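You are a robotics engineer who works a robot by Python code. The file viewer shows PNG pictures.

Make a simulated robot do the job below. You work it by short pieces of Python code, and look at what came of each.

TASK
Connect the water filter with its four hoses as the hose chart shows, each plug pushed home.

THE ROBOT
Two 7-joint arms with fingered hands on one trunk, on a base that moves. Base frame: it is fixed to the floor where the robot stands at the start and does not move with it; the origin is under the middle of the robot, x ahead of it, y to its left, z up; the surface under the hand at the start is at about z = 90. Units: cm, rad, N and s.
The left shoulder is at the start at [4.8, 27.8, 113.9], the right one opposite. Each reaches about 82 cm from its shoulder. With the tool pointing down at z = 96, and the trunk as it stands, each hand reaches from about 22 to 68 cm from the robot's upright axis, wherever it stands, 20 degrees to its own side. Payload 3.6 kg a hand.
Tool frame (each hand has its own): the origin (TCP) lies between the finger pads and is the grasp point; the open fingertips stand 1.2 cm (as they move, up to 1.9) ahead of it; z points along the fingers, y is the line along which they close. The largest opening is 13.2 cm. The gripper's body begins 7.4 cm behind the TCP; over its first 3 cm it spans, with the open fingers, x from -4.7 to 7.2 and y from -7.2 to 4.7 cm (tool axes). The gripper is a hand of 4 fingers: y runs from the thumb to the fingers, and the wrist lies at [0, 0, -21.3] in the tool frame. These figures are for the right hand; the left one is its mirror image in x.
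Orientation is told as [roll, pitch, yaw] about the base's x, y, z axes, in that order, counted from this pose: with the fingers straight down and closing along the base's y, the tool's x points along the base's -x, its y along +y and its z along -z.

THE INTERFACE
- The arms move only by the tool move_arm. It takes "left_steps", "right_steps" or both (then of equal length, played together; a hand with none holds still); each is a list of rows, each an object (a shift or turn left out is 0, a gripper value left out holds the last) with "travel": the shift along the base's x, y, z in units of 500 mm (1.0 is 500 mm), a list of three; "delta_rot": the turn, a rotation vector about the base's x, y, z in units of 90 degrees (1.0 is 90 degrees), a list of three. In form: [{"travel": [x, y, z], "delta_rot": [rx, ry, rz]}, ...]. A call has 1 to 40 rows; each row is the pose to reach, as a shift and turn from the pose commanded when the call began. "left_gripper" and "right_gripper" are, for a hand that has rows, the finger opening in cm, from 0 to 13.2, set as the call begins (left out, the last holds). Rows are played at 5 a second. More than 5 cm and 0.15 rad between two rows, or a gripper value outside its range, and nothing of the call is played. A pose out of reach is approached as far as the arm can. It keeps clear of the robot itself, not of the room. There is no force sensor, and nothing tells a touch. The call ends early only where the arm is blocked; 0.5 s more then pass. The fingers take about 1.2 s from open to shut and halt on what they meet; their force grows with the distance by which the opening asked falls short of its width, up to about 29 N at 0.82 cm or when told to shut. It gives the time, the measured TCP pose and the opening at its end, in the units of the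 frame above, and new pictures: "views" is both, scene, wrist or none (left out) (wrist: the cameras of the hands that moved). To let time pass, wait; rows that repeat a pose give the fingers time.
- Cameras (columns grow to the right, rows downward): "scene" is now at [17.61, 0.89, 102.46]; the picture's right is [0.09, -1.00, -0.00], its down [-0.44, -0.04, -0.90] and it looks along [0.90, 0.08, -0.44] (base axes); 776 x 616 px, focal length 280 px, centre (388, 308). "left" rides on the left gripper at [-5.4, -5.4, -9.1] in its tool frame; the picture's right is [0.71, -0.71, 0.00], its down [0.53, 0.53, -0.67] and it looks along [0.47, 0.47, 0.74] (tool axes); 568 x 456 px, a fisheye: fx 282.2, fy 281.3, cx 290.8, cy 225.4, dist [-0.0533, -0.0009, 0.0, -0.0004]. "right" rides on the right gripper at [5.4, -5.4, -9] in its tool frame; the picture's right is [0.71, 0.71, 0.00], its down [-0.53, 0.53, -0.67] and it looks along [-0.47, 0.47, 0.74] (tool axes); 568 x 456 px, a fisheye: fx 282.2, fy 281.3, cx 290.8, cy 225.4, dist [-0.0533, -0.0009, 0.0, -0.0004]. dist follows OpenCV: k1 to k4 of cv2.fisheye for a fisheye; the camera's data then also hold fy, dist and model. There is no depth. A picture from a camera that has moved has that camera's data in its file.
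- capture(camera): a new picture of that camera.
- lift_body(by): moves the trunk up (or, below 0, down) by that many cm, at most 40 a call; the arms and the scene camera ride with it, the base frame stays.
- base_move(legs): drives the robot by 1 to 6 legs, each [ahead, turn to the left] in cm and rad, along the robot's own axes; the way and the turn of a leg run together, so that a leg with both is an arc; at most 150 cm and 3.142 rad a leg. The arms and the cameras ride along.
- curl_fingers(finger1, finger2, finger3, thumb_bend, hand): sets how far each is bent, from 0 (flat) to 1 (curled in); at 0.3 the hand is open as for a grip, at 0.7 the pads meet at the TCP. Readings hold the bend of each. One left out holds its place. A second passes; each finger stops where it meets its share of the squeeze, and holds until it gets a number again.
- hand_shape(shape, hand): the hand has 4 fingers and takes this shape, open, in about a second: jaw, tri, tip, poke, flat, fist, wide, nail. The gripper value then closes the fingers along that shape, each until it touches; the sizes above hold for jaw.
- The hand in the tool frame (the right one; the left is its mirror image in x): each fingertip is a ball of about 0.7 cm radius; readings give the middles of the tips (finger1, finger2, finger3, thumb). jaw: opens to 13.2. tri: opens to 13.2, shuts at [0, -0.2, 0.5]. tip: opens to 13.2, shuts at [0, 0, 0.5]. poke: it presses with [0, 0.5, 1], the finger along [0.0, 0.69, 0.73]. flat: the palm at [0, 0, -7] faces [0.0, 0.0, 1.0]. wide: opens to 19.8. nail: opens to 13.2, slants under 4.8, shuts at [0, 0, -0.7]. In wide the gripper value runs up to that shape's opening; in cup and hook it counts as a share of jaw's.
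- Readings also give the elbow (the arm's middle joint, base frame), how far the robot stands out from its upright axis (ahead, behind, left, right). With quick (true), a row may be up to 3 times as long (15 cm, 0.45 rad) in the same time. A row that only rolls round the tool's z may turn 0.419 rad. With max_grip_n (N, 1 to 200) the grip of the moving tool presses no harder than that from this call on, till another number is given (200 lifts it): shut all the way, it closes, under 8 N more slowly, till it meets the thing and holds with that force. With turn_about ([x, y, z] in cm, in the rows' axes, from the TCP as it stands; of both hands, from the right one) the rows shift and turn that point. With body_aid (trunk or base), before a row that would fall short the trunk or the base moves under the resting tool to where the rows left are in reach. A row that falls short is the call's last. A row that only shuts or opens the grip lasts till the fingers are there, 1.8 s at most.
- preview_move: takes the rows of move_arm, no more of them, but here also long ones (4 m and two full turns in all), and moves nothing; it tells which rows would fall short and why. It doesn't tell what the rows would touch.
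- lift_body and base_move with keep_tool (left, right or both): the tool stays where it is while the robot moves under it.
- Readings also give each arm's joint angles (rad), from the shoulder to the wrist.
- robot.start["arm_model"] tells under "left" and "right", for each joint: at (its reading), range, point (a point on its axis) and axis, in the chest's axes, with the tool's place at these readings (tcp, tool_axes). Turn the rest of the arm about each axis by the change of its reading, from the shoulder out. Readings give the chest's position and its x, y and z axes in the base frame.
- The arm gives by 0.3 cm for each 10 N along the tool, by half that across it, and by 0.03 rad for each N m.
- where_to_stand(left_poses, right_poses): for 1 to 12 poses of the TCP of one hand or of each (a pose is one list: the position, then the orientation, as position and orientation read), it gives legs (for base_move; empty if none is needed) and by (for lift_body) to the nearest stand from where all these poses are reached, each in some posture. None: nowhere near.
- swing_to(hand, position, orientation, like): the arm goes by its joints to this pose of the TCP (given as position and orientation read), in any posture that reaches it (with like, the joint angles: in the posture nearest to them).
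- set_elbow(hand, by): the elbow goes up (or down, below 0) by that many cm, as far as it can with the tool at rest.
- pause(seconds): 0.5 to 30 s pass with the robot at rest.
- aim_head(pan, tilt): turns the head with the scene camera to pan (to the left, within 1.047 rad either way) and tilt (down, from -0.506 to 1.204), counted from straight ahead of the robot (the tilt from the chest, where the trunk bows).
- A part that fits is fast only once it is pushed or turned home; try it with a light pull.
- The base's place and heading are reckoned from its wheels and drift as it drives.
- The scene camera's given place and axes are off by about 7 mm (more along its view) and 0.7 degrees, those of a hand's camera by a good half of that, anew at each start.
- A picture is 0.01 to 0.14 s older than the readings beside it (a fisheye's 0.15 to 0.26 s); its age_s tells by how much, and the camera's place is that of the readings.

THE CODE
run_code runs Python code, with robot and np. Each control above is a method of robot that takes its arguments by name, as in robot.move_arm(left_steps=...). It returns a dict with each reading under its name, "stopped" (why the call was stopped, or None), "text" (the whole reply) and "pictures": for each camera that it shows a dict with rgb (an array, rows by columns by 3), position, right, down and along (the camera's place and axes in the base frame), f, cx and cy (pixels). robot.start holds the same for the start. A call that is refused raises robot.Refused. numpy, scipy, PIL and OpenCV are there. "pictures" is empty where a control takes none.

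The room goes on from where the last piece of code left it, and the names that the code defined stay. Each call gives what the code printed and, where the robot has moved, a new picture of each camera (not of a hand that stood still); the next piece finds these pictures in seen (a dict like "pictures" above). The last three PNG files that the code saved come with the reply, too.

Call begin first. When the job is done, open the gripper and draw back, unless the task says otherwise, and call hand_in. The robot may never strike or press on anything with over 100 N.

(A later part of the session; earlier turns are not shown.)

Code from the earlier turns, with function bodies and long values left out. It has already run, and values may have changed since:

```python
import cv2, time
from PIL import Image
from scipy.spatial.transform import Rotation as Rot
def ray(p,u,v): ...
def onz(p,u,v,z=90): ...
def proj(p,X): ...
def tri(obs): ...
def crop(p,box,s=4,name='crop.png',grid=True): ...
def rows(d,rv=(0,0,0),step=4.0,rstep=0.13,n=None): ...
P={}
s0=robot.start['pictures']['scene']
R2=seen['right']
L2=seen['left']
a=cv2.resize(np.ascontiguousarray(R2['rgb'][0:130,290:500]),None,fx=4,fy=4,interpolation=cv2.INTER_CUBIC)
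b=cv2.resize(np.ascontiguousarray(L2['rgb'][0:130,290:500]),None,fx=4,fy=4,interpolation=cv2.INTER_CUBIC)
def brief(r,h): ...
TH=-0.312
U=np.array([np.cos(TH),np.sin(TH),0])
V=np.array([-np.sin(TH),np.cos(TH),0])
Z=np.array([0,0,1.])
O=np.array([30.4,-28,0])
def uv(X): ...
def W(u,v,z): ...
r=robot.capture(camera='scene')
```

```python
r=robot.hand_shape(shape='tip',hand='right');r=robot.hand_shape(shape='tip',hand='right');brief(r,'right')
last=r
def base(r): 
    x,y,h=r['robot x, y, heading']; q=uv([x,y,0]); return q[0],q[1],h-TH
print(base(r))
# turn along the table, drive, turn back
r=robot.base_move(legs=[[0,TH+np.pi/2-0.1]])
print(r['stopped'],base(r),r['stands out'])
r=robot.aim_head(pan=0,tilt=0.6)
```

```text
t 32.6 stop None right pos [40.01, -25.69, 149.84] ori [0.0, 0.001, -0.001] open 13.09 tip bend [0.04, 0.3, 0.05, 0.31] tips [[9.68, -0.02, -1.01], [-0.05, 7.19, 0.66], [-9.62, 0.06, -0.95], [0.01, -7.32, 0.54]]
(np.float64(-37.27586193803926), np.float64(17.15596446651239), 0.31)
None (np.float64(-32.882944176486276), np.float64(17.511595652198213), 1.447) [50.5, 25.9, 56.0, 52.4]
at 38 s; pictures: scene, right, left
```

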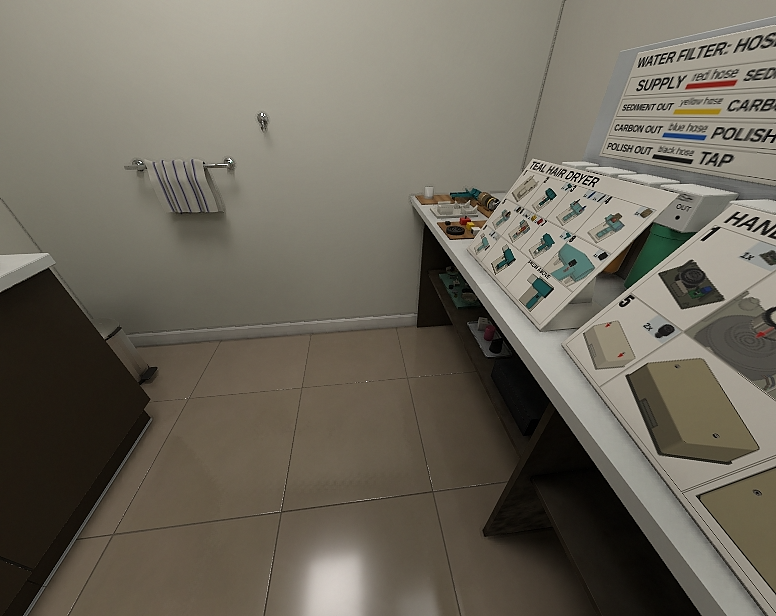

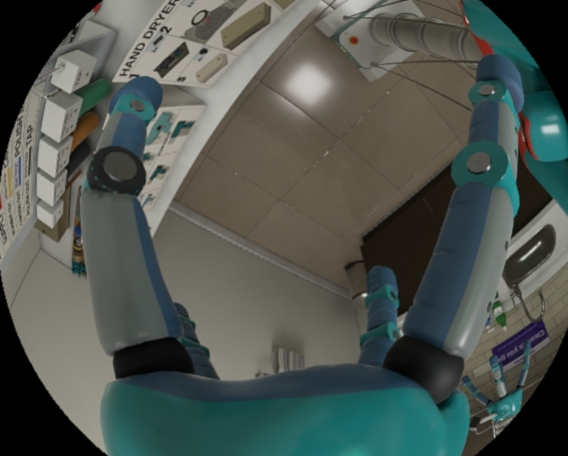

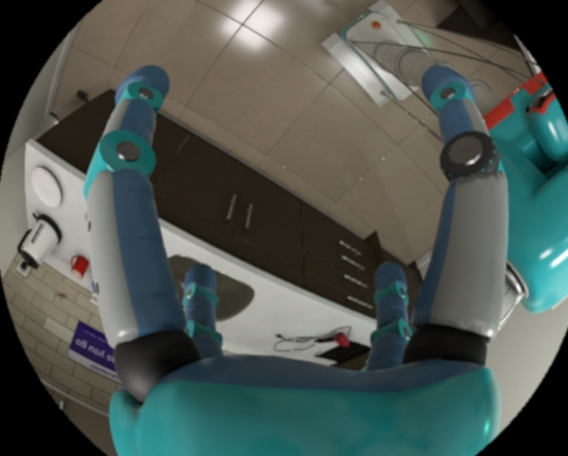

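```python
r=robot.base_move(legs=[[30,0.14],[38,0]])
print(r['stopped'],base(r),r['stands out'])
r=robot.aim_head(pan=-1.04,tilt=0.5)
S1=r['pictures']['scene']
```

```text
None (np.float64(-30.838527775624208), np.float64(85.12334582611314), 1.577) [50.5, 25.8, 56.0, 52.4]
at 44 s; pictures: scene, right, left
```

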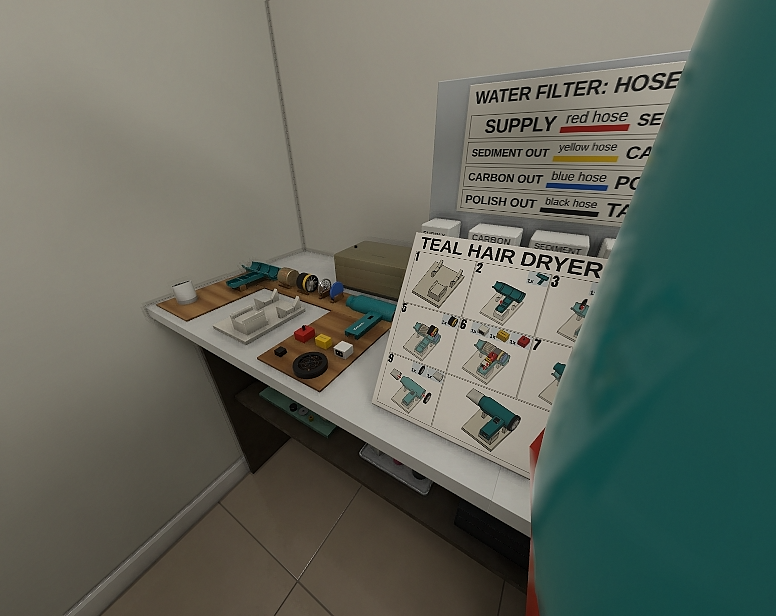

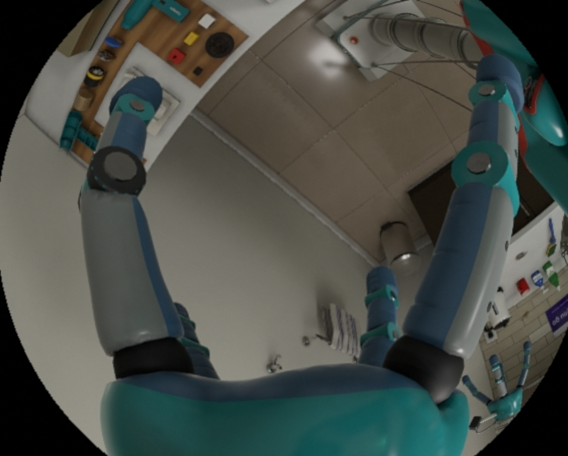

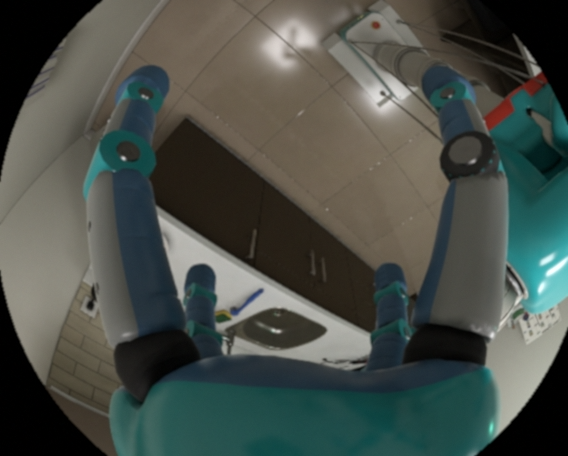

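```python
r=robot.aim_head(pan=0,tilt=0.4)
r=robot.base_move(legs=[[0,-1.577]])
print(r['stopped'],base(r),r['stands out'])
S2=r['pictures']['scene']
```

```text
None (np.float64(-31.119775203966594), np.float64(91.63120260727013), 0.033999999999999975) [50.6, 25.9, 56.0, 52.6]
at 51 s; pictures: scene, right, left
```

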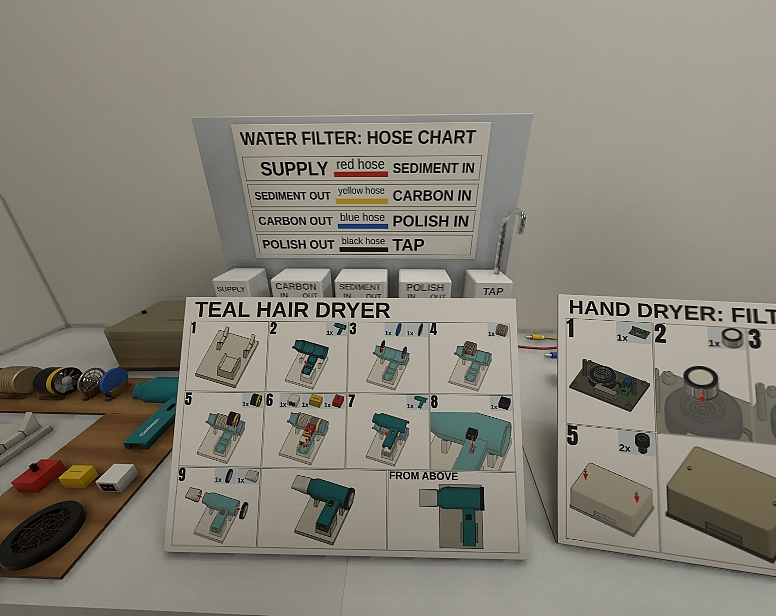

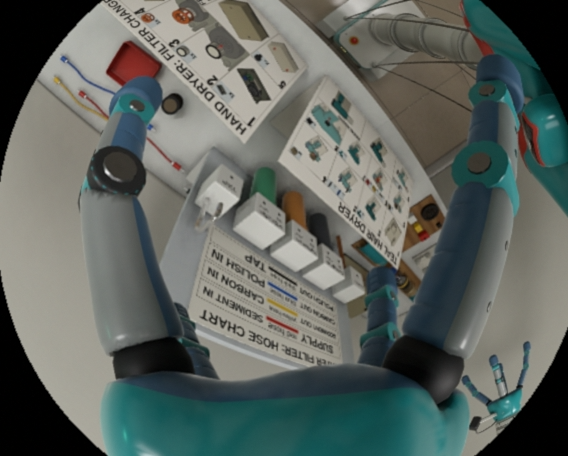

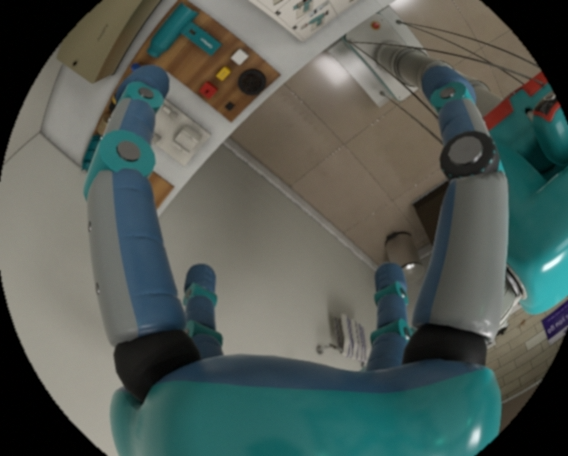

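```python
R3=seen['right']
crop(R3,(170,120,420,380),4,'a.png')
crop(S2,(170,190,580,330),3,'b.png')
```

```text
at 51 s; pictures: a.png, b.png
```

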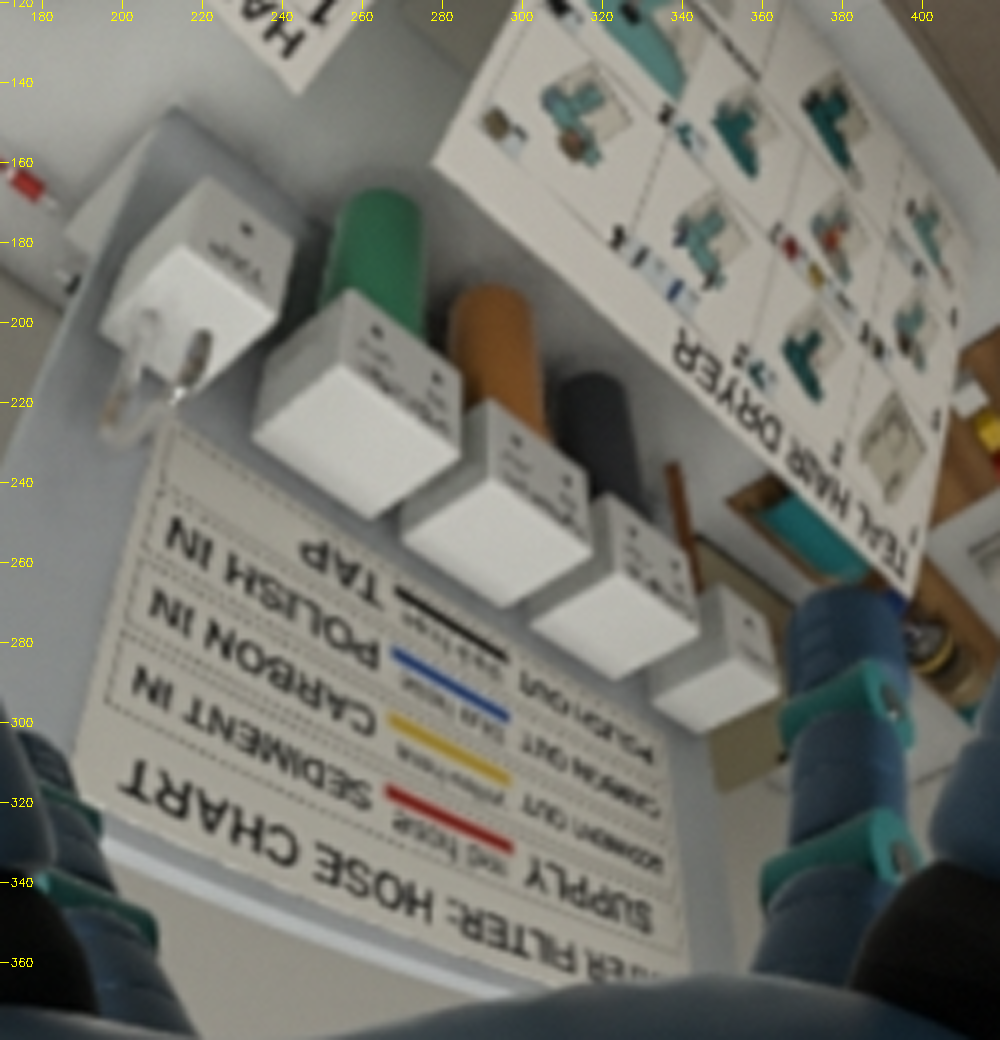

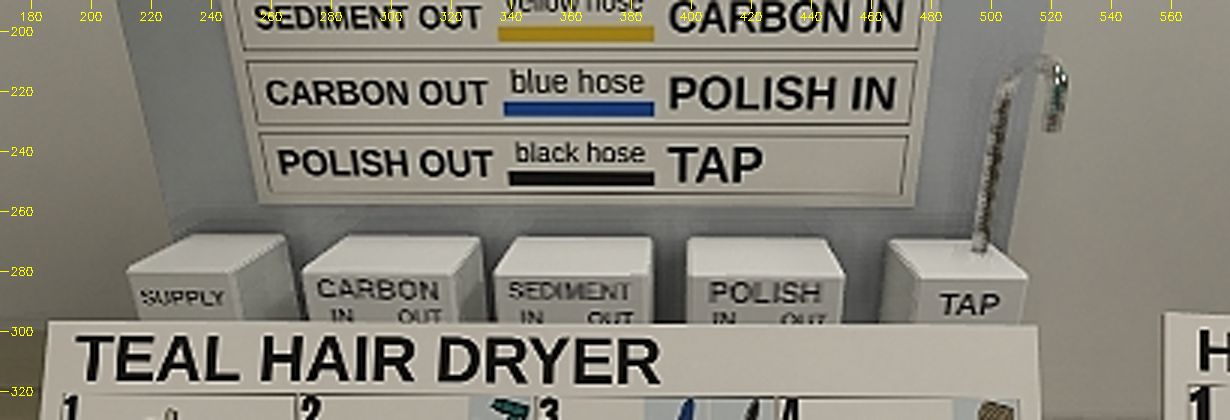

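```python
def T(n,*obs):
    X,e=tri(obs);print(n,uv(X),e);return X
T('b2 TR',(R3,277,160),(S2,515,297.5))
T('b2 TL',(R3,397,269),(S2,185.5,296.5))
T('b1 TL',(R3,243.5,143),(S2,557.5,293.5))
T('b2 BR',(R3,327,76),(S2,527,559))
T('tap FR',(R3,219,181),(S2,512,281))
T('tap FL',(R3,239,198),(S2,474.5,281))
T('pol FR',(R3,256,210),(S2,451,281))
T('pol FL',(R3,284,233),(S2,399,281))
T('pol BR',(R3,232.5,229),(S2,445,268.5))
T('sed FR',(R3,293,238.5),(S2,387,280.5))
T('sed FL',(R3,317,257.5),(S2,334,280.5))
T('car FL',(R3,344,277),(S2,270.5,280))
T('sup FL',(R3,365,293),(S2,211.5,280))
T('spout',(R3,220,204),(S2,520,232))
T('panelTR',(R3,162,313),(S2,532,114))
```

```text
b2 TR [ 21.83  76.95 117.21] [0.08, 0.08]
b2 TL [ 21.04 120.23 116.49] [0.75, 0.75]
b1 TL [ 23.39  70.77 117.33] [0.16, 0.16]
b2 BR [ 6.74 77.08 90.33] [0.71, 0.71]
tap FR [ 33.01  73.04 116.02] [0.09, 0.09]
tap FL [ 33.9   78.78 115.45] [0.26, 0.26]
pol FR [ 33.54  82.97 115.55] [0.18, 0.18]
pol FL [ 34.22  91.82 115.09] [0.39, 0.39]
pol BR [ 40.83  82.91 115.82] [0.21, 0.21]
sed FR [ 33.66  94.   115.4 ] [0.28, 0.28]
sed FL [ 34.22 103.28 114.91] [0.58, 0.58]
car FL [ 33.98 114.54 114.86] [0.72, 0.72]
sup FL [ 33.88 125.32 114.84] [0.61, 0.61]
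spout [ 31.01  73.86 124.28] [0.07, 0.07]
panelTR [ 38.63  72.59 141.34] [0.62, 0.62]
at 51 s; pictures: none, as the robot has not moved
```

```python
r=robot.aim_head(pan=-0.7,tilt=-0.4)
ims=[]
def shot():
    r=robot.capture(camera='scene');ims.append(cv2.resize(np.ascontiguousarray(r['pictures']['scene']['rgb'][210:350,320:460]),None,fx=4,fy=4,interpolation=cv2.INTER_CUBIC))
for i in range(2): r=robot.hand_shape(shape='fist',hand='right');brief(r,'right')
shot()
for i in range(2): r=robot.hand_shape(shape='poke',hand='right');brief(r,'right')
shot()
for i in range(2): r=robot.hand_shape(shape='jaw',hand='right')
for i in range(3):
    r=robot.curl_fingers(finger3=1.0,hand='right')
for i in range(3):
    r=robot.curl_fingers(finger1=0.9,hand='right');brief(r,'right')
shot()
Image.fromarray(np.hstack(ims)).save('a.png')
```

```text
t 54.0 stop None right pos [60.76, 33.35, 149.64] ori [-0.001, 0.002, -0.274] open 0.0 fist bend [0.74, 0.72, 0.74, 0.77] tips [[0.27, -0.04, -0.34], [-0.01, 0.72, 0.16], [-0.28, 0.02, -0.21], [-0.02, 0.7, -1.18]]
t 55.0 stop None right pos [60.77, 33.35, 149.64] ori [-0.001, 0.002, -0.274] open 0.0 fist bend [0.78, 0.76, 0.78, 0.94] tips [[0.44, 0.02, -1.1], [0.01, 0.65, -1.06], [-0.47, -0.03, -1.16], [-0.03, 0.57, -2.23]]
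t 56.5 stop None right pos [60.77, 33.36, 149.64] ori [-0.001, 0.002, -0.274] open 0.0 poke bend [0.77, 0.76, 0.77, 0.88] tips [[1.71, 0.03, -2.39], [-0.04, 1.8, -2.46], [-1.74, -0.04, -2.66], [0.05, 0.24, 0.51]]
t 57.5 stop None right pos [60.77, 33.36, 149.64] ori [-0.001, 0.002, -0.274] open 0.0 poke bend [0.77, 0.77, 0.77, 0.9] tips [[1.89, -0.03, -2.74], [-0.04, 1.87, -2.76], [-1.88, -0.04, -2.67], [0.02, 0.02, 0.58]]
t 64.0 stop None right pos [60.79, 33.37, 149.64] ori [-0.001, 0.002, -0.274] open 6.0 fingers bend [0.62, 0.3, 1.0, 0.32] tips [[2.01, 0.01, 0.58], [0.0, 7.29, 0.53], [1.7, 0.03, -3.92], [-0.02, -7.37, 0.49]]
t 65.3 stop None right pos [60.79, 33.37, 149.64] ori [-0.001, 0.002, -0.274] open 6.16 fingers bend [0.86, 0.3, 1.0, 0.32] tips [[-1.19, -0.05, -1.71], [0.0, 7.29, 0.53], [1.67, 0.04, -4.02], [-0.02, -7.37, 0.49]]
t 66.2 stop None right pos [60.79, 33.37, 149.64] ori [-0.001, 0.002, -0.274] open 6.23 fingers bend [0.87, 0.3, 1.0, 0.32] tips [[-1.13, 0.04, -1.82], [0.0, 7.29, 0.53], [1.67, 0.04, -4.02], [-0.02, -7.37, 0.49]]
at 66 s; pictures: scene, right, a.png
```

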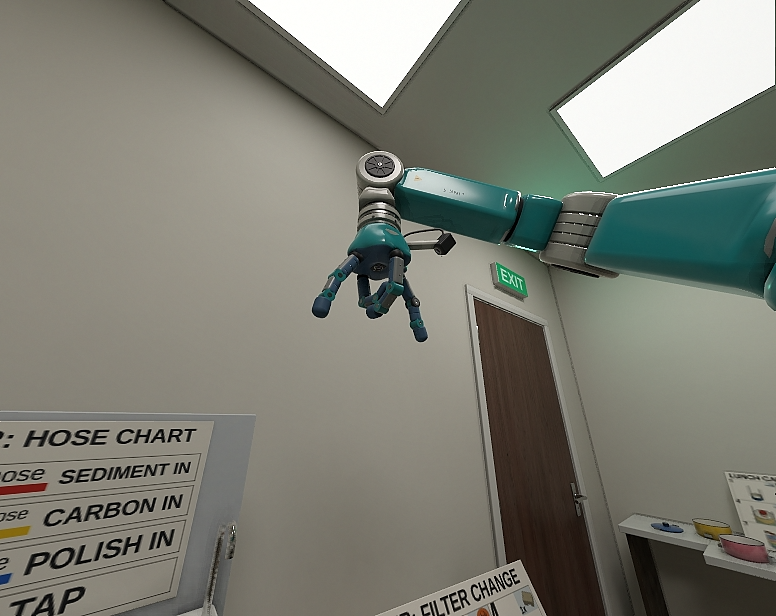

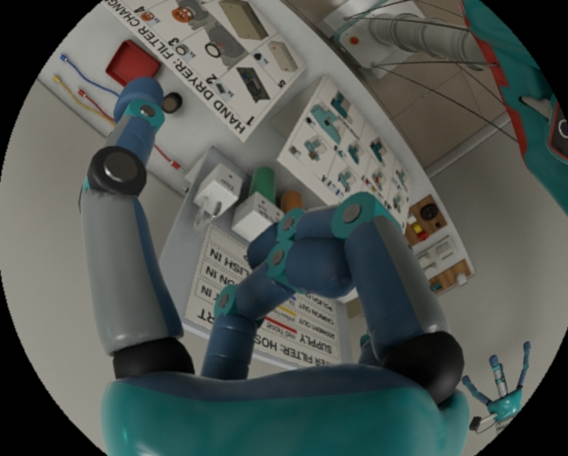

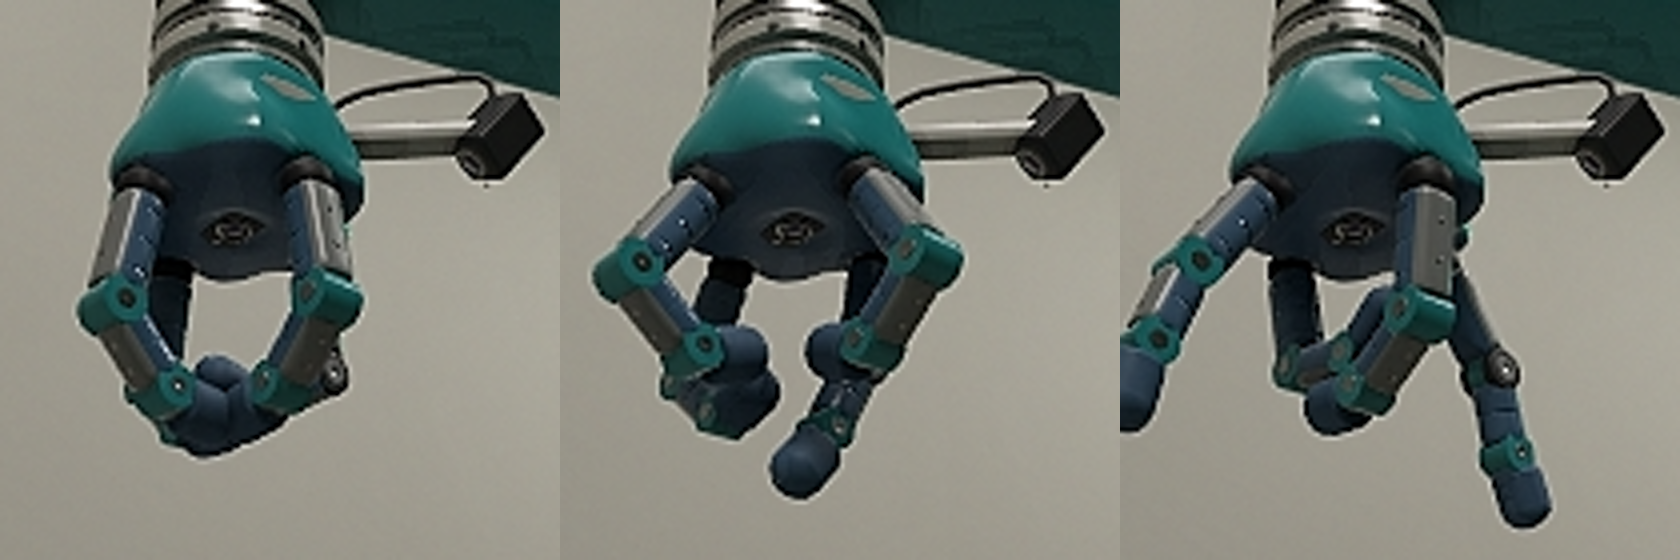

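```python
R0=np.diag([-1.,1,-1])
ST={}
def upd(r):
    for k,v in r.items():
        if k not in('pictures','text'): ST[k]=v
    return r
def pose(h,r=None):
    r=ST if r is None else r
    return np.array(r[h+'_position'],float),Rot.from_euler('xyz',r[h+'_orientation']).as_matrix()@R0
def eul(R): return Rot.from_matrix(R@R0.T).as_euler('xyz')
AM=robot.start['arm_model']
def chest():
    return np.array(ST['chest position']),np.array(ST['chest axes']).T
def fk(h,q,ch=None,full=False):
    m=AM[h];R=np.eye(3);t=np.zeros(3);pts=[];axs=[]
    for i in range(7):
        a=np.array(m['axis'][i]);a=a/np.linalg.norm(a);p=np.array(m['point'][i])
        pts.append(R@p+t);axs.append(R@a)
        Ri=Rot.from_rotvec(a*(q[i]-m['at'][i])).as_matrix()
        t=R@(p-Ri@p)+t;R=R@Ri
    c,C=chest() if ch is None else ch
    p=C@(R@np.array(m['tcp'])+t)+c;Rt=C@R@np.array(m['tool_axes']).T
    if full: return p,Rt,np.array(pts)@C.T+c,np.array(axs)@C.T
    return p,Rt
def ik(h,p,R,q0,ch=None,it=150,marg=0.06):
    q=np.array(q0,float);rg=np.array(AM[h]['range']);lo,hi=rg[:,0]+marg,rg[:,1]-marg
    q=np.clip(q,lo,hi)
    for k in range(it):
        pp,RR,pts,axs=fk(h,q,ch,True)
        e=np.r_[(p-pp)/25,Rot.from_matrix(R@RR.T).as_rotvec()]
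        if np.linalg.norm(e)<1e-3: break
        J=np.vstack([np.cross(axs,pp-pts).T/25,axs.T])
        act=np.ones(7)
        for _ in range(3):
            Ja=J*act;dq=Ja.T@np.linalg.solve(Ja@Ja.T+0.003*np.eye(6),e)
            bad=((q<=lo+1e-6)&(dq<0))|((q>=hi-1e-6)&(dq>0))
            if not bad.any():break
            act[bad]=0
        q=np.clip(q+dq*min(1,0.3/max(np.abs(dq).max(),1e-9)),lo,hi)
    return q,np.linalg.norm(e)
def hold(f,up=Z,h='right'):
    # tool orientation with the plug (finger3 side) pointing along f and the fingers pointing against up
    z=-np.array(up,float);z/=np.linalg.norm(z);f=np.array(f,float);f=f-z*(f@z);f/=np.linalg.norm(f)
    x=-f if h=='right' else f
    return np.c_[x,np.cross(z,x),z]
def plan(h,wps,step=3.5,rstep=0.12):
    p0,Rs=pose(h);pa,Ra=p0,Rs;out=[]
    for p,R in wps:
        p=pa if p is None else np.array(p,float);R=Ra if R is None else R
        rv=Rot.from_matrix(R@Ra.T).as_rotvec()
        n=max(1,int(np.ceil(np.linalg.norm(p-pa)/step)),int(np.ceil(np.linalg.norm(rv)/rstep)))
        for i in range(1,n+1):
            pi=pa+(p-pa)*i/n;Ri=Rot.from_rotvec(rv*i/n).as_matrix()@Ra
            out.append({'travel':list(map(float,(pi-p0)/50)),'delta_rot':list(map(float,Rot.from_matrix(Ri@Rs.T).as_rotvec()/(np.pi/2)))})
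        pa,Ra=p,R
    return out
def show(h):
    p,R=pose(h);print(h,'uvz',uv(p),'rpy',eul(R)-[0,0,TH],'q',np.array(ST[h+'_joint angles']),'elb',uv(ST[h+'_elbow']),'stop',ST['stopped'])
def go(h,p=None,R=None,step=3.5,rstep=0.12,wps=None,v=True,**kw):
    rw=plan(h,wps if wps is not None else [(p,R)],step,rstep)
    r=upd(robot.move_arm(**{h+'_steps':rw},**kw))
    if v or r['stopped']: show(h)
    return r
def pv(h,p=None,R=None,wps=None):
    return robot.preview_move(**{h+'_steps':plan(h,wps if wps is not None else [(p,R)],8,0.3)})['text']
def shape(h,s,n=2):
    for i in range(n): upd(robot.hand_shape(shape=s,hand=h))
def cap(c):
    r=robot.capture(camera=c);p=r['pictures'][c];upd(r)
    if c!='scene': p['tool']=pose(c)
    return p
shape('right','jaw',3)
upd(robot.aim_head(pan=0,tilt=0.5))
r=upd(robot.base_move(legs=[[8,-0.03]]));print(r['stopped'],base(r))
for h in('left','right'):
    p,R=fk(h,ST[h+'_joint angles']);p2,R2_=pose(h);print(p-p2,Rot.from_matrix(R@R2_.T).as_rotvec());show(h)
c=robot.capture(camera='right');print(c.keys())
```

```text
None (np.float64(-22.598585426348073), np.float64(92.12051311585303), 0.01200000000000001)
[-0.18  0.12  0.3 ] [ 0. -0.  0.]
left uvz [ 14.74 122.2  149.7 ] rpy [-0.    0.    0.01] q [ 2.07  1.33 -1.35  1.66 -0.96  1.96 -0.68] elb [ -3.47 140.86 158.72] stop None
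[-0.15 -0.05  0.32] [-0. -0.  0.]
right uvz [ 17.26  66.7  149.85] rpy [0.   0.   0.01] q [ 2.17  1.2  -1.49  1.58 -0.93  1.87  2.47] elb [ -0.86  46.64 160.98] stop None
dict_keys(['stopped', 'text', 'taken', 'pictures'])
at 72 s; pictures: scene, right, left
```

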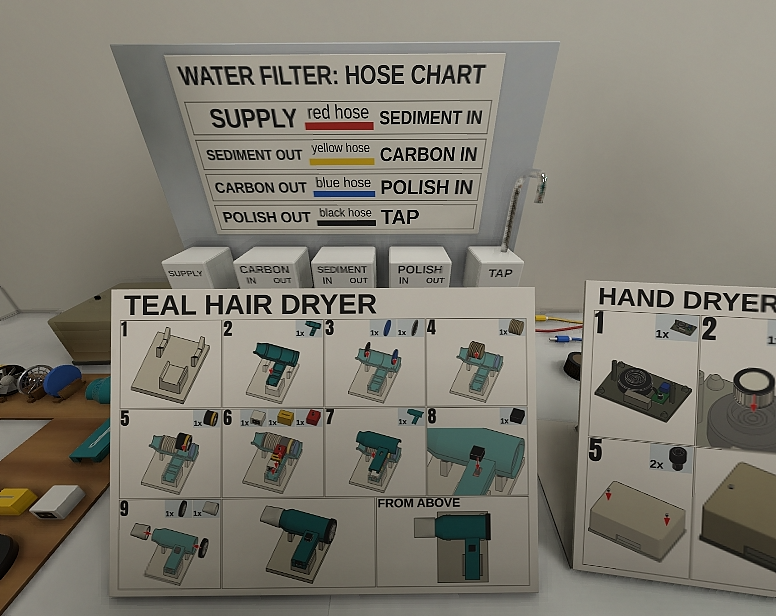

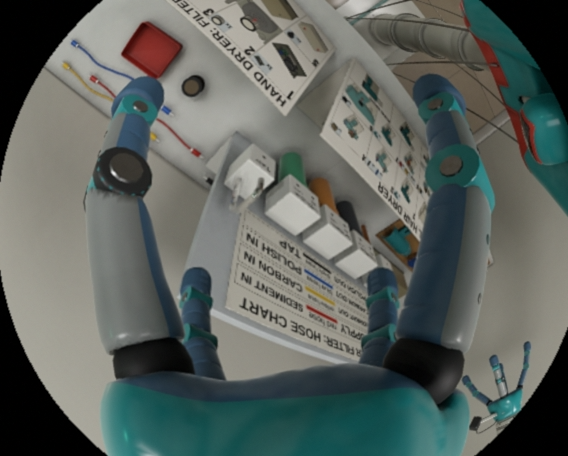

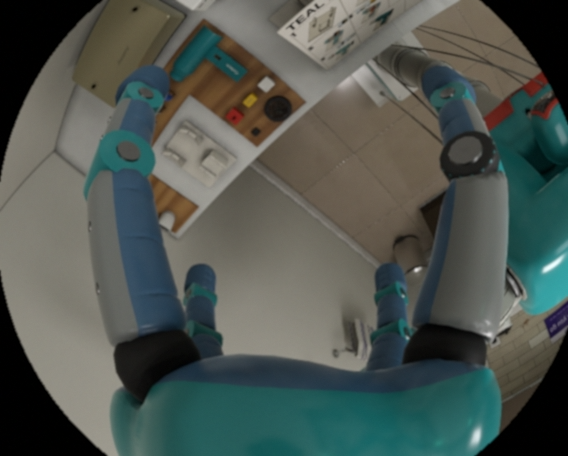

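```python
def dirn(a): return np.cos(a)*U+np.sin(a)*V
def upv(tf=0,tl=0): # wrist leaning back by tf (fingers forward), to the left by tl
    x=Z-np.tan(tf)*U+np.tan(tl)*V;return x/np.linalg.norm(x)
def cap(c):
    r=robot.capture(camera=c);p=r['pictures'][c]
    if c!='scene': p['tool']=pose(c)
    return p
def still(h):
    upd(robot.pause(seconds=0.6));return cap(h)
CR=[]
go('right',W(22,88,140),hold(U))
go('right',W(26,88,125),hold(U));CR.append(still('right'))
go('right',W(26,98,124),hold(U));CR.append(still('right'))
for i,p in enumerate(CR): Image.fromarray(cv2.resize(p['rgb'],None,fx=2,fy=2,interpolation=cv2.INTER_CUBIC)).save(f'c{i}.png')
```

```text
right uvz [ 22.58  87.74 139.93] rpy [-0.    0.01  0.  ] q [ 2.09  0.6  -1.52  1.31 -0.99  1.61  2.7 ] elb [  7.95  63.23 158.77] stop None
right uvz [ 25.59  88.08 124.78] rpy [-0. -0.  0.] q [ 1.86  0.52 -1.64  1.36 -1.17  1.35  2.71] elb [ 10.98  63.37 151.31] stop None
right uvz [ 26.16  97.97 124.14] rpy [ 0.01  0.   -0.01] q [ 1.88  0.18 -1.61  0.96 -1.13  1.41  2.68] elb [ 10.76  73.71 148.76] stop None
at 79 s; pictures: scene, right, left, c0.png, c1.png
```

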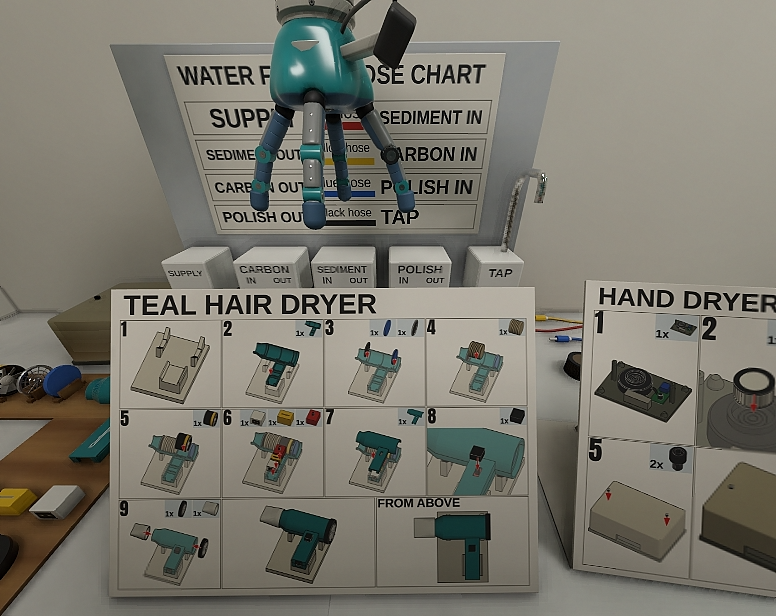

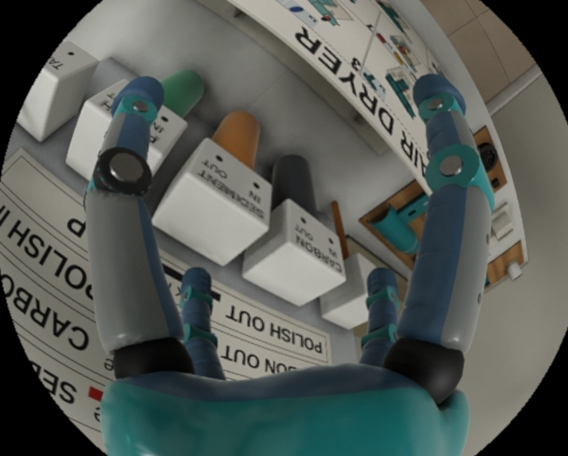

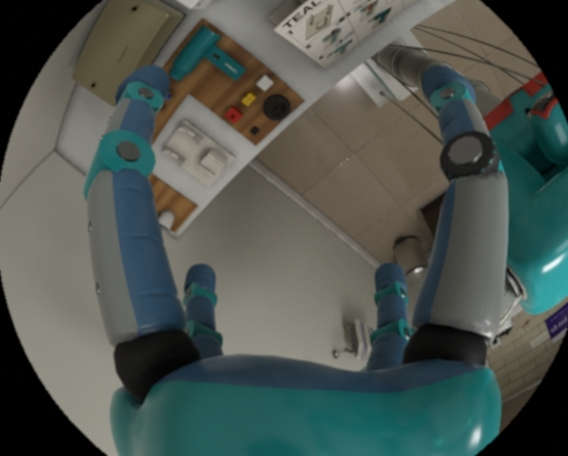

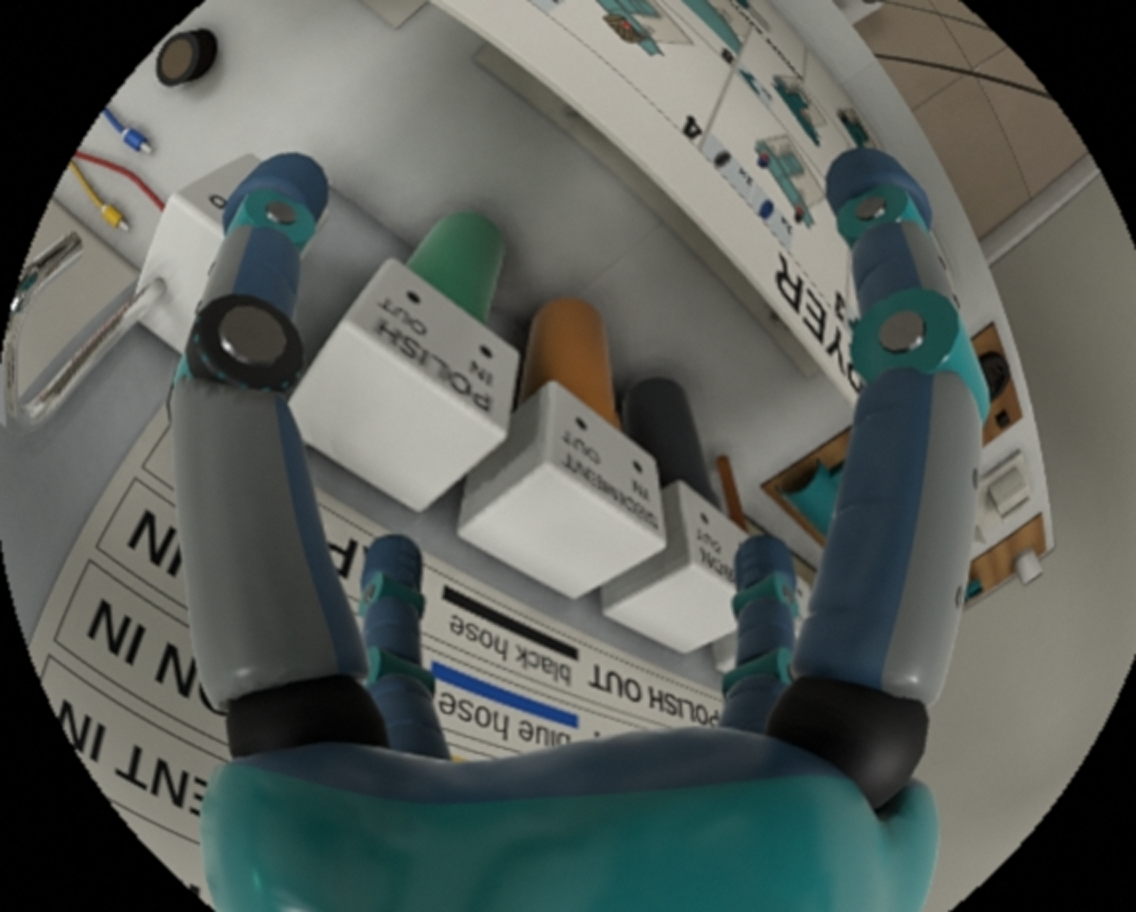

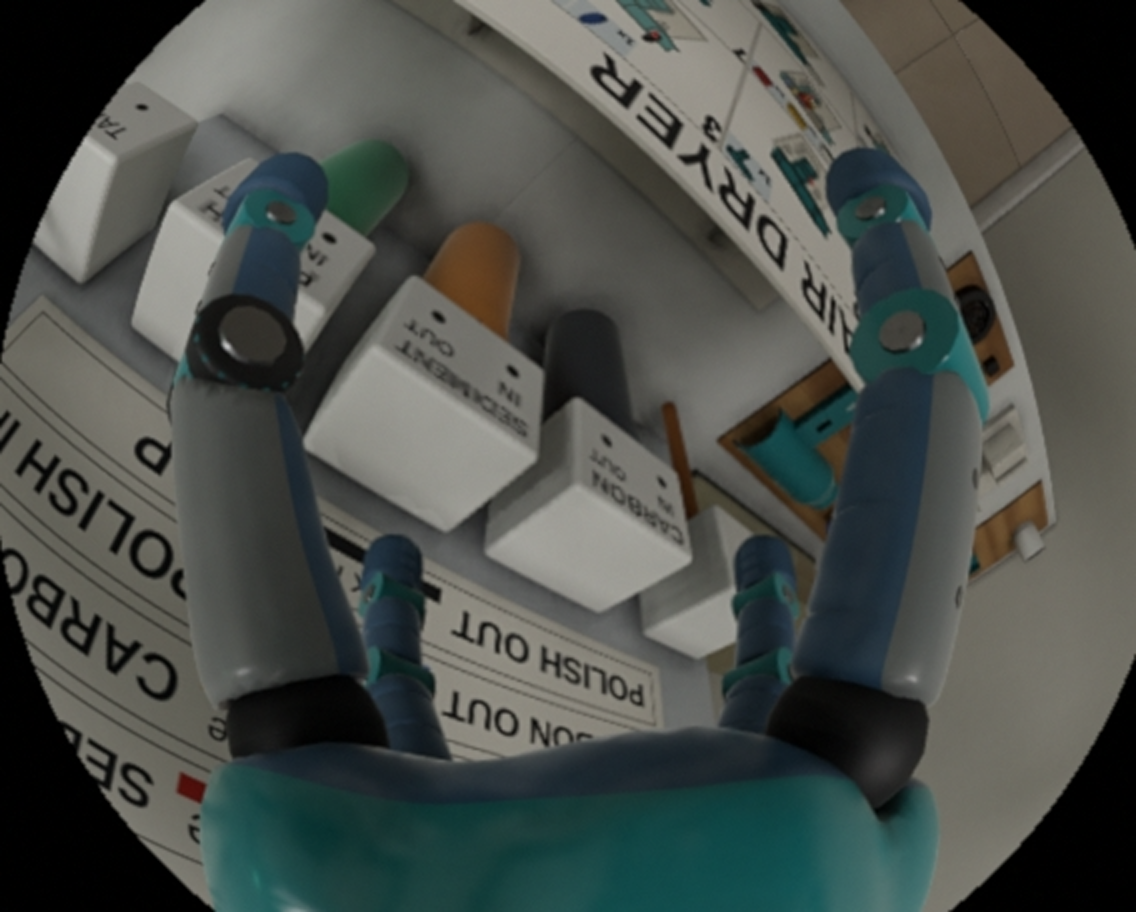

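```python
for (u,v,z,a,tf,tl) in [(24,94,127,0,0.5,0),(22,88,128,0.5,0.6,0),(24,90,130,1.0,0.3,-0.3),(24,96,128,1.6,0.0,-0.2),(22,90,134,0.8,0.0,0.3),(20,84,134,-0.1,0.5,-0.3),(18,90,130,0.2,0.9,0),(22,86,138,0.2,0.2,0.0)]:
    go('right',W(u,v,z),hold(dirn(a),upv(tf,tl)));upd(robot.pause(seconds=1));CR.append(still('right'));show('right')
def sheet(ps,name,nc=3,s=1):
    ims=[p['rgb'] if isinstance(p,dict) else p for p in ps]
    while len(ims)%nc: ims.append(ims[0]*0)
    im=np.vstack([np.hstack(ims[i:i+nc]) for i in range(0,len(ims),nc)])
    Image.fromarray(cv2.resize(im,None,fx=s,fy=s,interpolation=cv2.INTER_CUBIC)).save(name)
sheet(CR[2:],'a.png')
```

```text
right uvz [ 23.94  94.   127.05] rpy [-0.  -0.5 -0. ] q [ 2.58  0.16 -2.34  1.69 -0.9   0.53  3.03] elb [ -1.76  78.21 165.  ] stop None
right uvz [ 23.98  94.01 127.08] rpy [-0.  -0.5  0. ] q [ 2.58  0.16 -2.34  1.69 -0.9   0.53  3.03] elb [ -1.5   78.13 164.81] stop None
right uvz [ 22.11  87.96 128.  ] rpy [-0.36 -0.48  0.68] q [ 2.73  0.2  -2.46  1.98 -1.22  0.32  2.79] elb [ -5.43  77.53 167.79] stop None
right uvz [ 22.06  88.07 127.96] rpy [-0.36 -0.49  0.68] q [ 2.73  0.2  -2.46  1.98 -1.22  0.33  2.79] elb [ -5.23  77.55 168.15] stop None
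right uvz [ 24.09  89.95 130.14] rpy [-0.11 -0.41  1.04] q [ 2.29  0.67 -2.07  1.79 -1.02  0.62  1.82] elb [  4.52  62.05 163.08] stop None
right uvz [ 24.1   90.01 130.06] rpy [-0.11 -0.41  1.04] q [ 2.29  0.66 -2.07  1.79 -1.02  0.62  1.82] elb [  4.61  62.   163.17] stop None
right uvz [ 23.89  95.96 127.91] rpy [-0.01 -0.19  1.6 ] q [ 2.04  0.43 -1.79  1.32 -0.86  1.11  1.06] elb [  9.31  67.58 155.72] stop None
right uvz [ 23.85  95.95 127.93] rpy [-0.   -0.19  1.6 ] q [ 2.04  0.43 -1.79  1.32 -0.86  1.1   1.06] elb [  9.27  67.53 155.45] stop None
right uvz [ 22.17  90.   134.1 ] rpy [-0.22  0.2   0.75] q [ 2.31  0.28 -2.02  1.19 -0.72  1.51  1.81] elb [  4.87  73.81 160.97] stop None
right uvz [ 22.17  90.04 134.08] rpy [-0.22  0.2   0.75] q [ 2.31  0.28 -2.02  1.19 -0.72  1.51  1.81] elb [  4.87  73.81 160.97] stop None
right uvz [ 19.89  83.89 133.99] rpy [ 0.38 -0.41 -0.26] q [ 2.77  0.64 -2.51  2.14 -0.84  0.23  2.96] elb [ -6.65  64.45 171.55] stop None
right uvz [ 19.9  83.9 134. ] rpy [ 0.38 -0.41 -0.26] q [ 2.77  0.64 -2.51  2.14 -0.84  0.23  2.95] elb [ -6.39  64.88 171.53] stop None
right uvz [ 19.57  85.36 133.17] rpy [ 0.27 -0.53 -0.15] q [ 2.86  0.43 -2.56  2.15 -0.88  0.13  3.03] elb [ -8.93  71.02 171.84] stop None
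right uvz [ 19.5   85.33 133.16] rpy [ 0.27 -0.53 -0.15] q [ 2.86  0.43 -2.56  2.15 -0.88  0.13  3.03] elb [ -8.93  71.02 171.84] stop None
right uvz [ 21.88  86.   138.22] rpy [-0.04 -0.19  0.21] q [ 2.52  0.61 -2.15  1.61 -0.68  1.07  2.36] elb [ -0.27  64.62 167.81] stop None
right uvz [ 21.89  85.96 138.19] rpy [-0.04 -0.19  0.21] q [ 2.52  0.61 -2.15  1.61 -0.68  1.07  2.36] elb [ -0.27  64.62 167.81] stop None
at 105 s; pictures: scene, right, a.png
```

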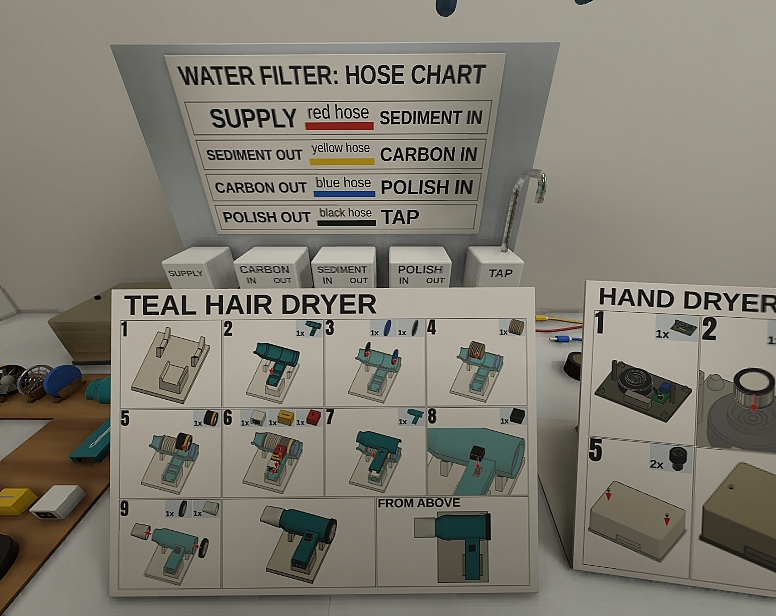

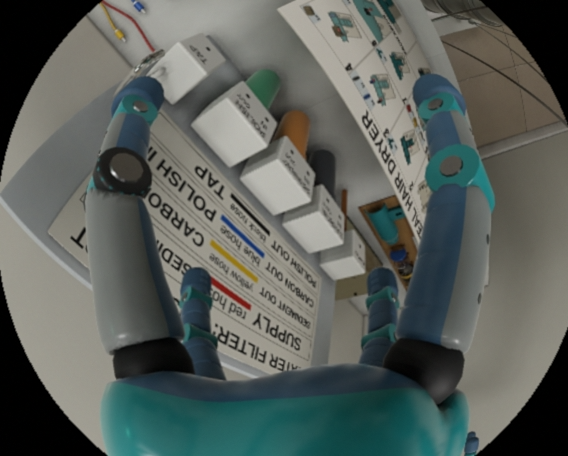

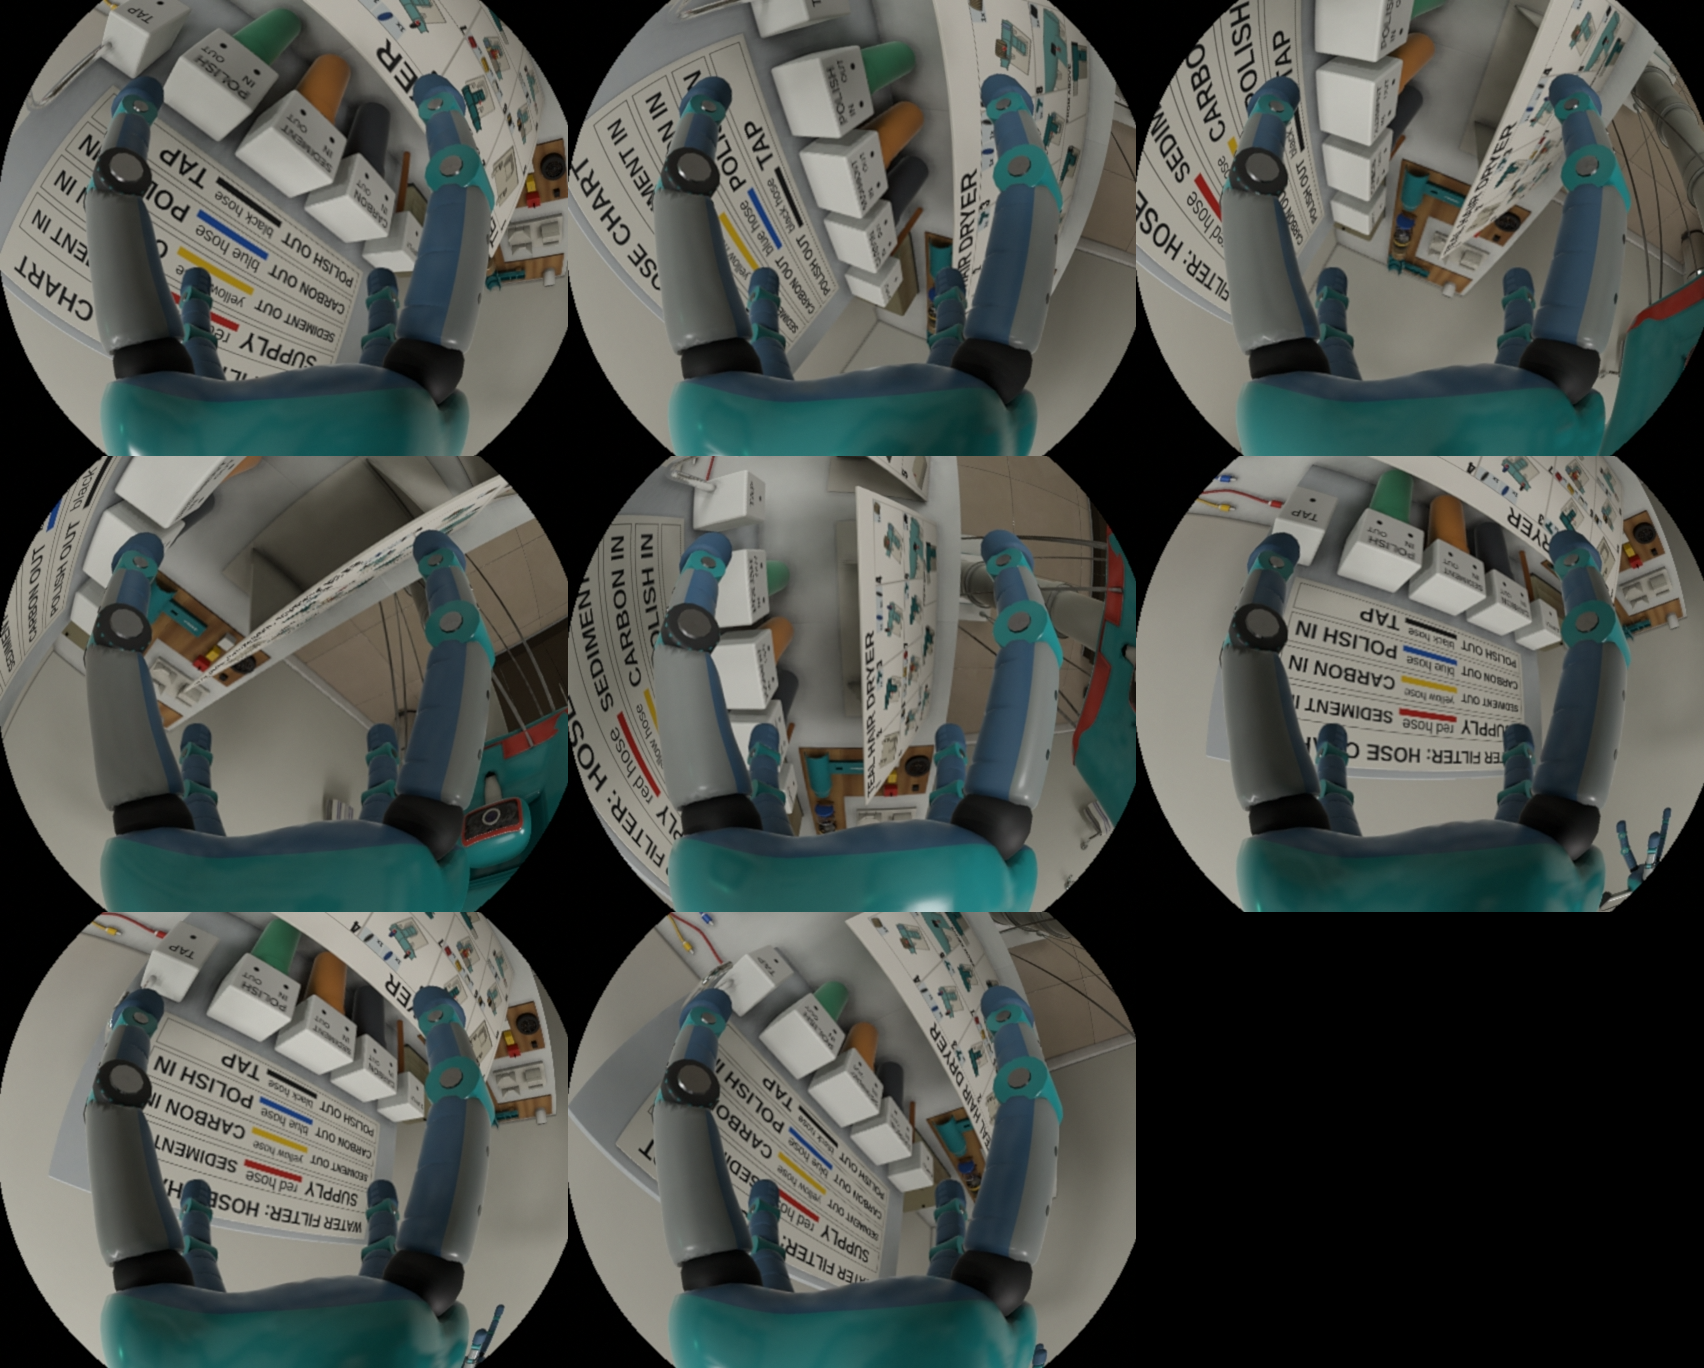

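```python
def go(h,p=None,R=None,step=3.5,rstep=0.12,wps=None,v=True,**kw):
    wps=wps if wps is not None else [(p,R)]
    rw=plan(h,wps,step,rstep)
    r=upd(robot.move_arm(**{h+'_steps':rw},**kw))
    if v or r['stopped']: show(h)
    pp,RR=pose(h);pt,Rt=wps[-1]
    e=0 if pt is None else np.linalg.norm(pp-pt);er=0 if Rt is None else Rot.from_matrix(Rt@RR.T).magnitude()
    if e>1.2 or er>0.06 or r['stopped']:
        print('SHORT',e,er,r['text'][:600]);raise RuntimeError('short')
    return r
go('right',W(16,62,146),hold(U))
go('left',W(16,120,146),hold(dirn(np.pi+1.5),h='left'),rstep=0.14)
go('left',W(20,116,140),hold(U,h='left'),rstep=0.14)
CL=[]
for (u,v,z,a,tf,tl) in [(26,116,125,0,0,0),(26,106,124,0,0,0),(26,96,125,0,0,0),(24,100,127,0,0.4,0),(22,108,128,-0.5,0.45,0),(24,106,130,-1.0,0.3,0.3),(24,100,128,-1.3,0.0,0.2),(22,104,134,-0.8,0.0,-0.3),(20,112,134,0.0,0.4,0.3),(22,110,138,-0.2,0.2,0.0)]:
    go('left',W(u,v,z),hold(dirn(a),upv(tf,tl),'left'),v=False);upd(robot.pause(seconds=1));CL.append(still('left'));show('left')
sheet(CL,'a.png',4)
```

```text
right uvz [ 16.35  61.97 146.01] rpy [-0.01 -0.01 -0.01] q [ 2.55  1.3  -2.12  1.75 -0.81  1.6   2.28] elb [ -7.55  45.05 164.19] stop None
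left uvz [ 15.92 120.17 145.98] rpy [ 0.01 -0.    1.5 ] q [ 2.21  1.31 -1.64  1.74 -0.92  1.75  0.79] elb [ -4.27 139.56 160.58] stop None
left uvz [ 19.95 116.07 140.23] rpy [-0.   -0.    3.15] q [ 2.31  1.13 -1.97  1.71 -0.87  1.46  2.38] elb [ -1.59 135.26 162.7 ] stop None
left uvz [ 26.04 115.86 124.73] rpy [-0.   -0.    3.15] q [ 2.    0.96 -2.03  1.63 -1.03  1.16  2.35] elb [  5.27 132.99 156.41] stop None
left uvz [ 26.   105.86 124.1 ] rpy [0.   0.01 3.14] q [ 2.02  0.73 -1.98  1.55 -0.98  1.13  2.5 ] elb [  7.87 126.06 156.34] stop None
left uvz [ 25.86  96.34 125.04] rpy [ 0.   -0.01  3.14] q [ 2.03  0.48 -1.91  1.34 -0.91  1.2   2.58] elb [  9.76 118.03 155.28] stop None
left uvz [ 24.01  99.86 126.9 ] rpy [-0.    0.4   3.14] q [ 2.4   0.55 -2.25  1.87 -1.21  0.67  3.01] elb [  2.41 117.98 165.09] stop None
left uvz [ 22.09 107.9  128.13] rpy [-0.24  0.38  2.55] q [ 2.43  0.81 -2.31  2.11 -1.46  0.68  2.57] elb [  0.02 126.12 166.25] stop None
left uvz [ 23.97 106.08 130.06] rpy [-0.11  0.41  2.1 ] q [ 2.17  1.04 -2.03  1.96 -1.17  0.73  1.67] elb [  1.67 133.8  160.13] stop None
left uvz [ 23.95  99.78 127.94] rpy [0.06 0.19 1.86] q [ 2.02  0.75 -1.84  1.59 -0.9   1.07  1.26] elb [  7.42 126.54 156.99] stop None
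left uvz [ 22.1  104.26 134.03] rpy [-0.21 -0.21  2.38] q [ 2.31  0.57 -2.06  1.49 -0.84  1.43  1.77] elb [  4.38 118.96 163.34] stop None
left uvz [ 20.01 112.02 133.84] rpy [0.31 0.37 3.26] q [ 2.5   1.22 -2.32  2.17 -1.15  0.65  2.68] elb [ -6.07 137.28 164.45] stop None
left uvz [ 22.1  109.86 138.11] rpy [-0.04  0.19  2.94] q [ 2.45  0.96 -2.14  1.81 -0.89  1.12  2.3 ] elb [ -1.86 130.05 166.19] stop None
at 144 s; pictures: scene, right, left
```

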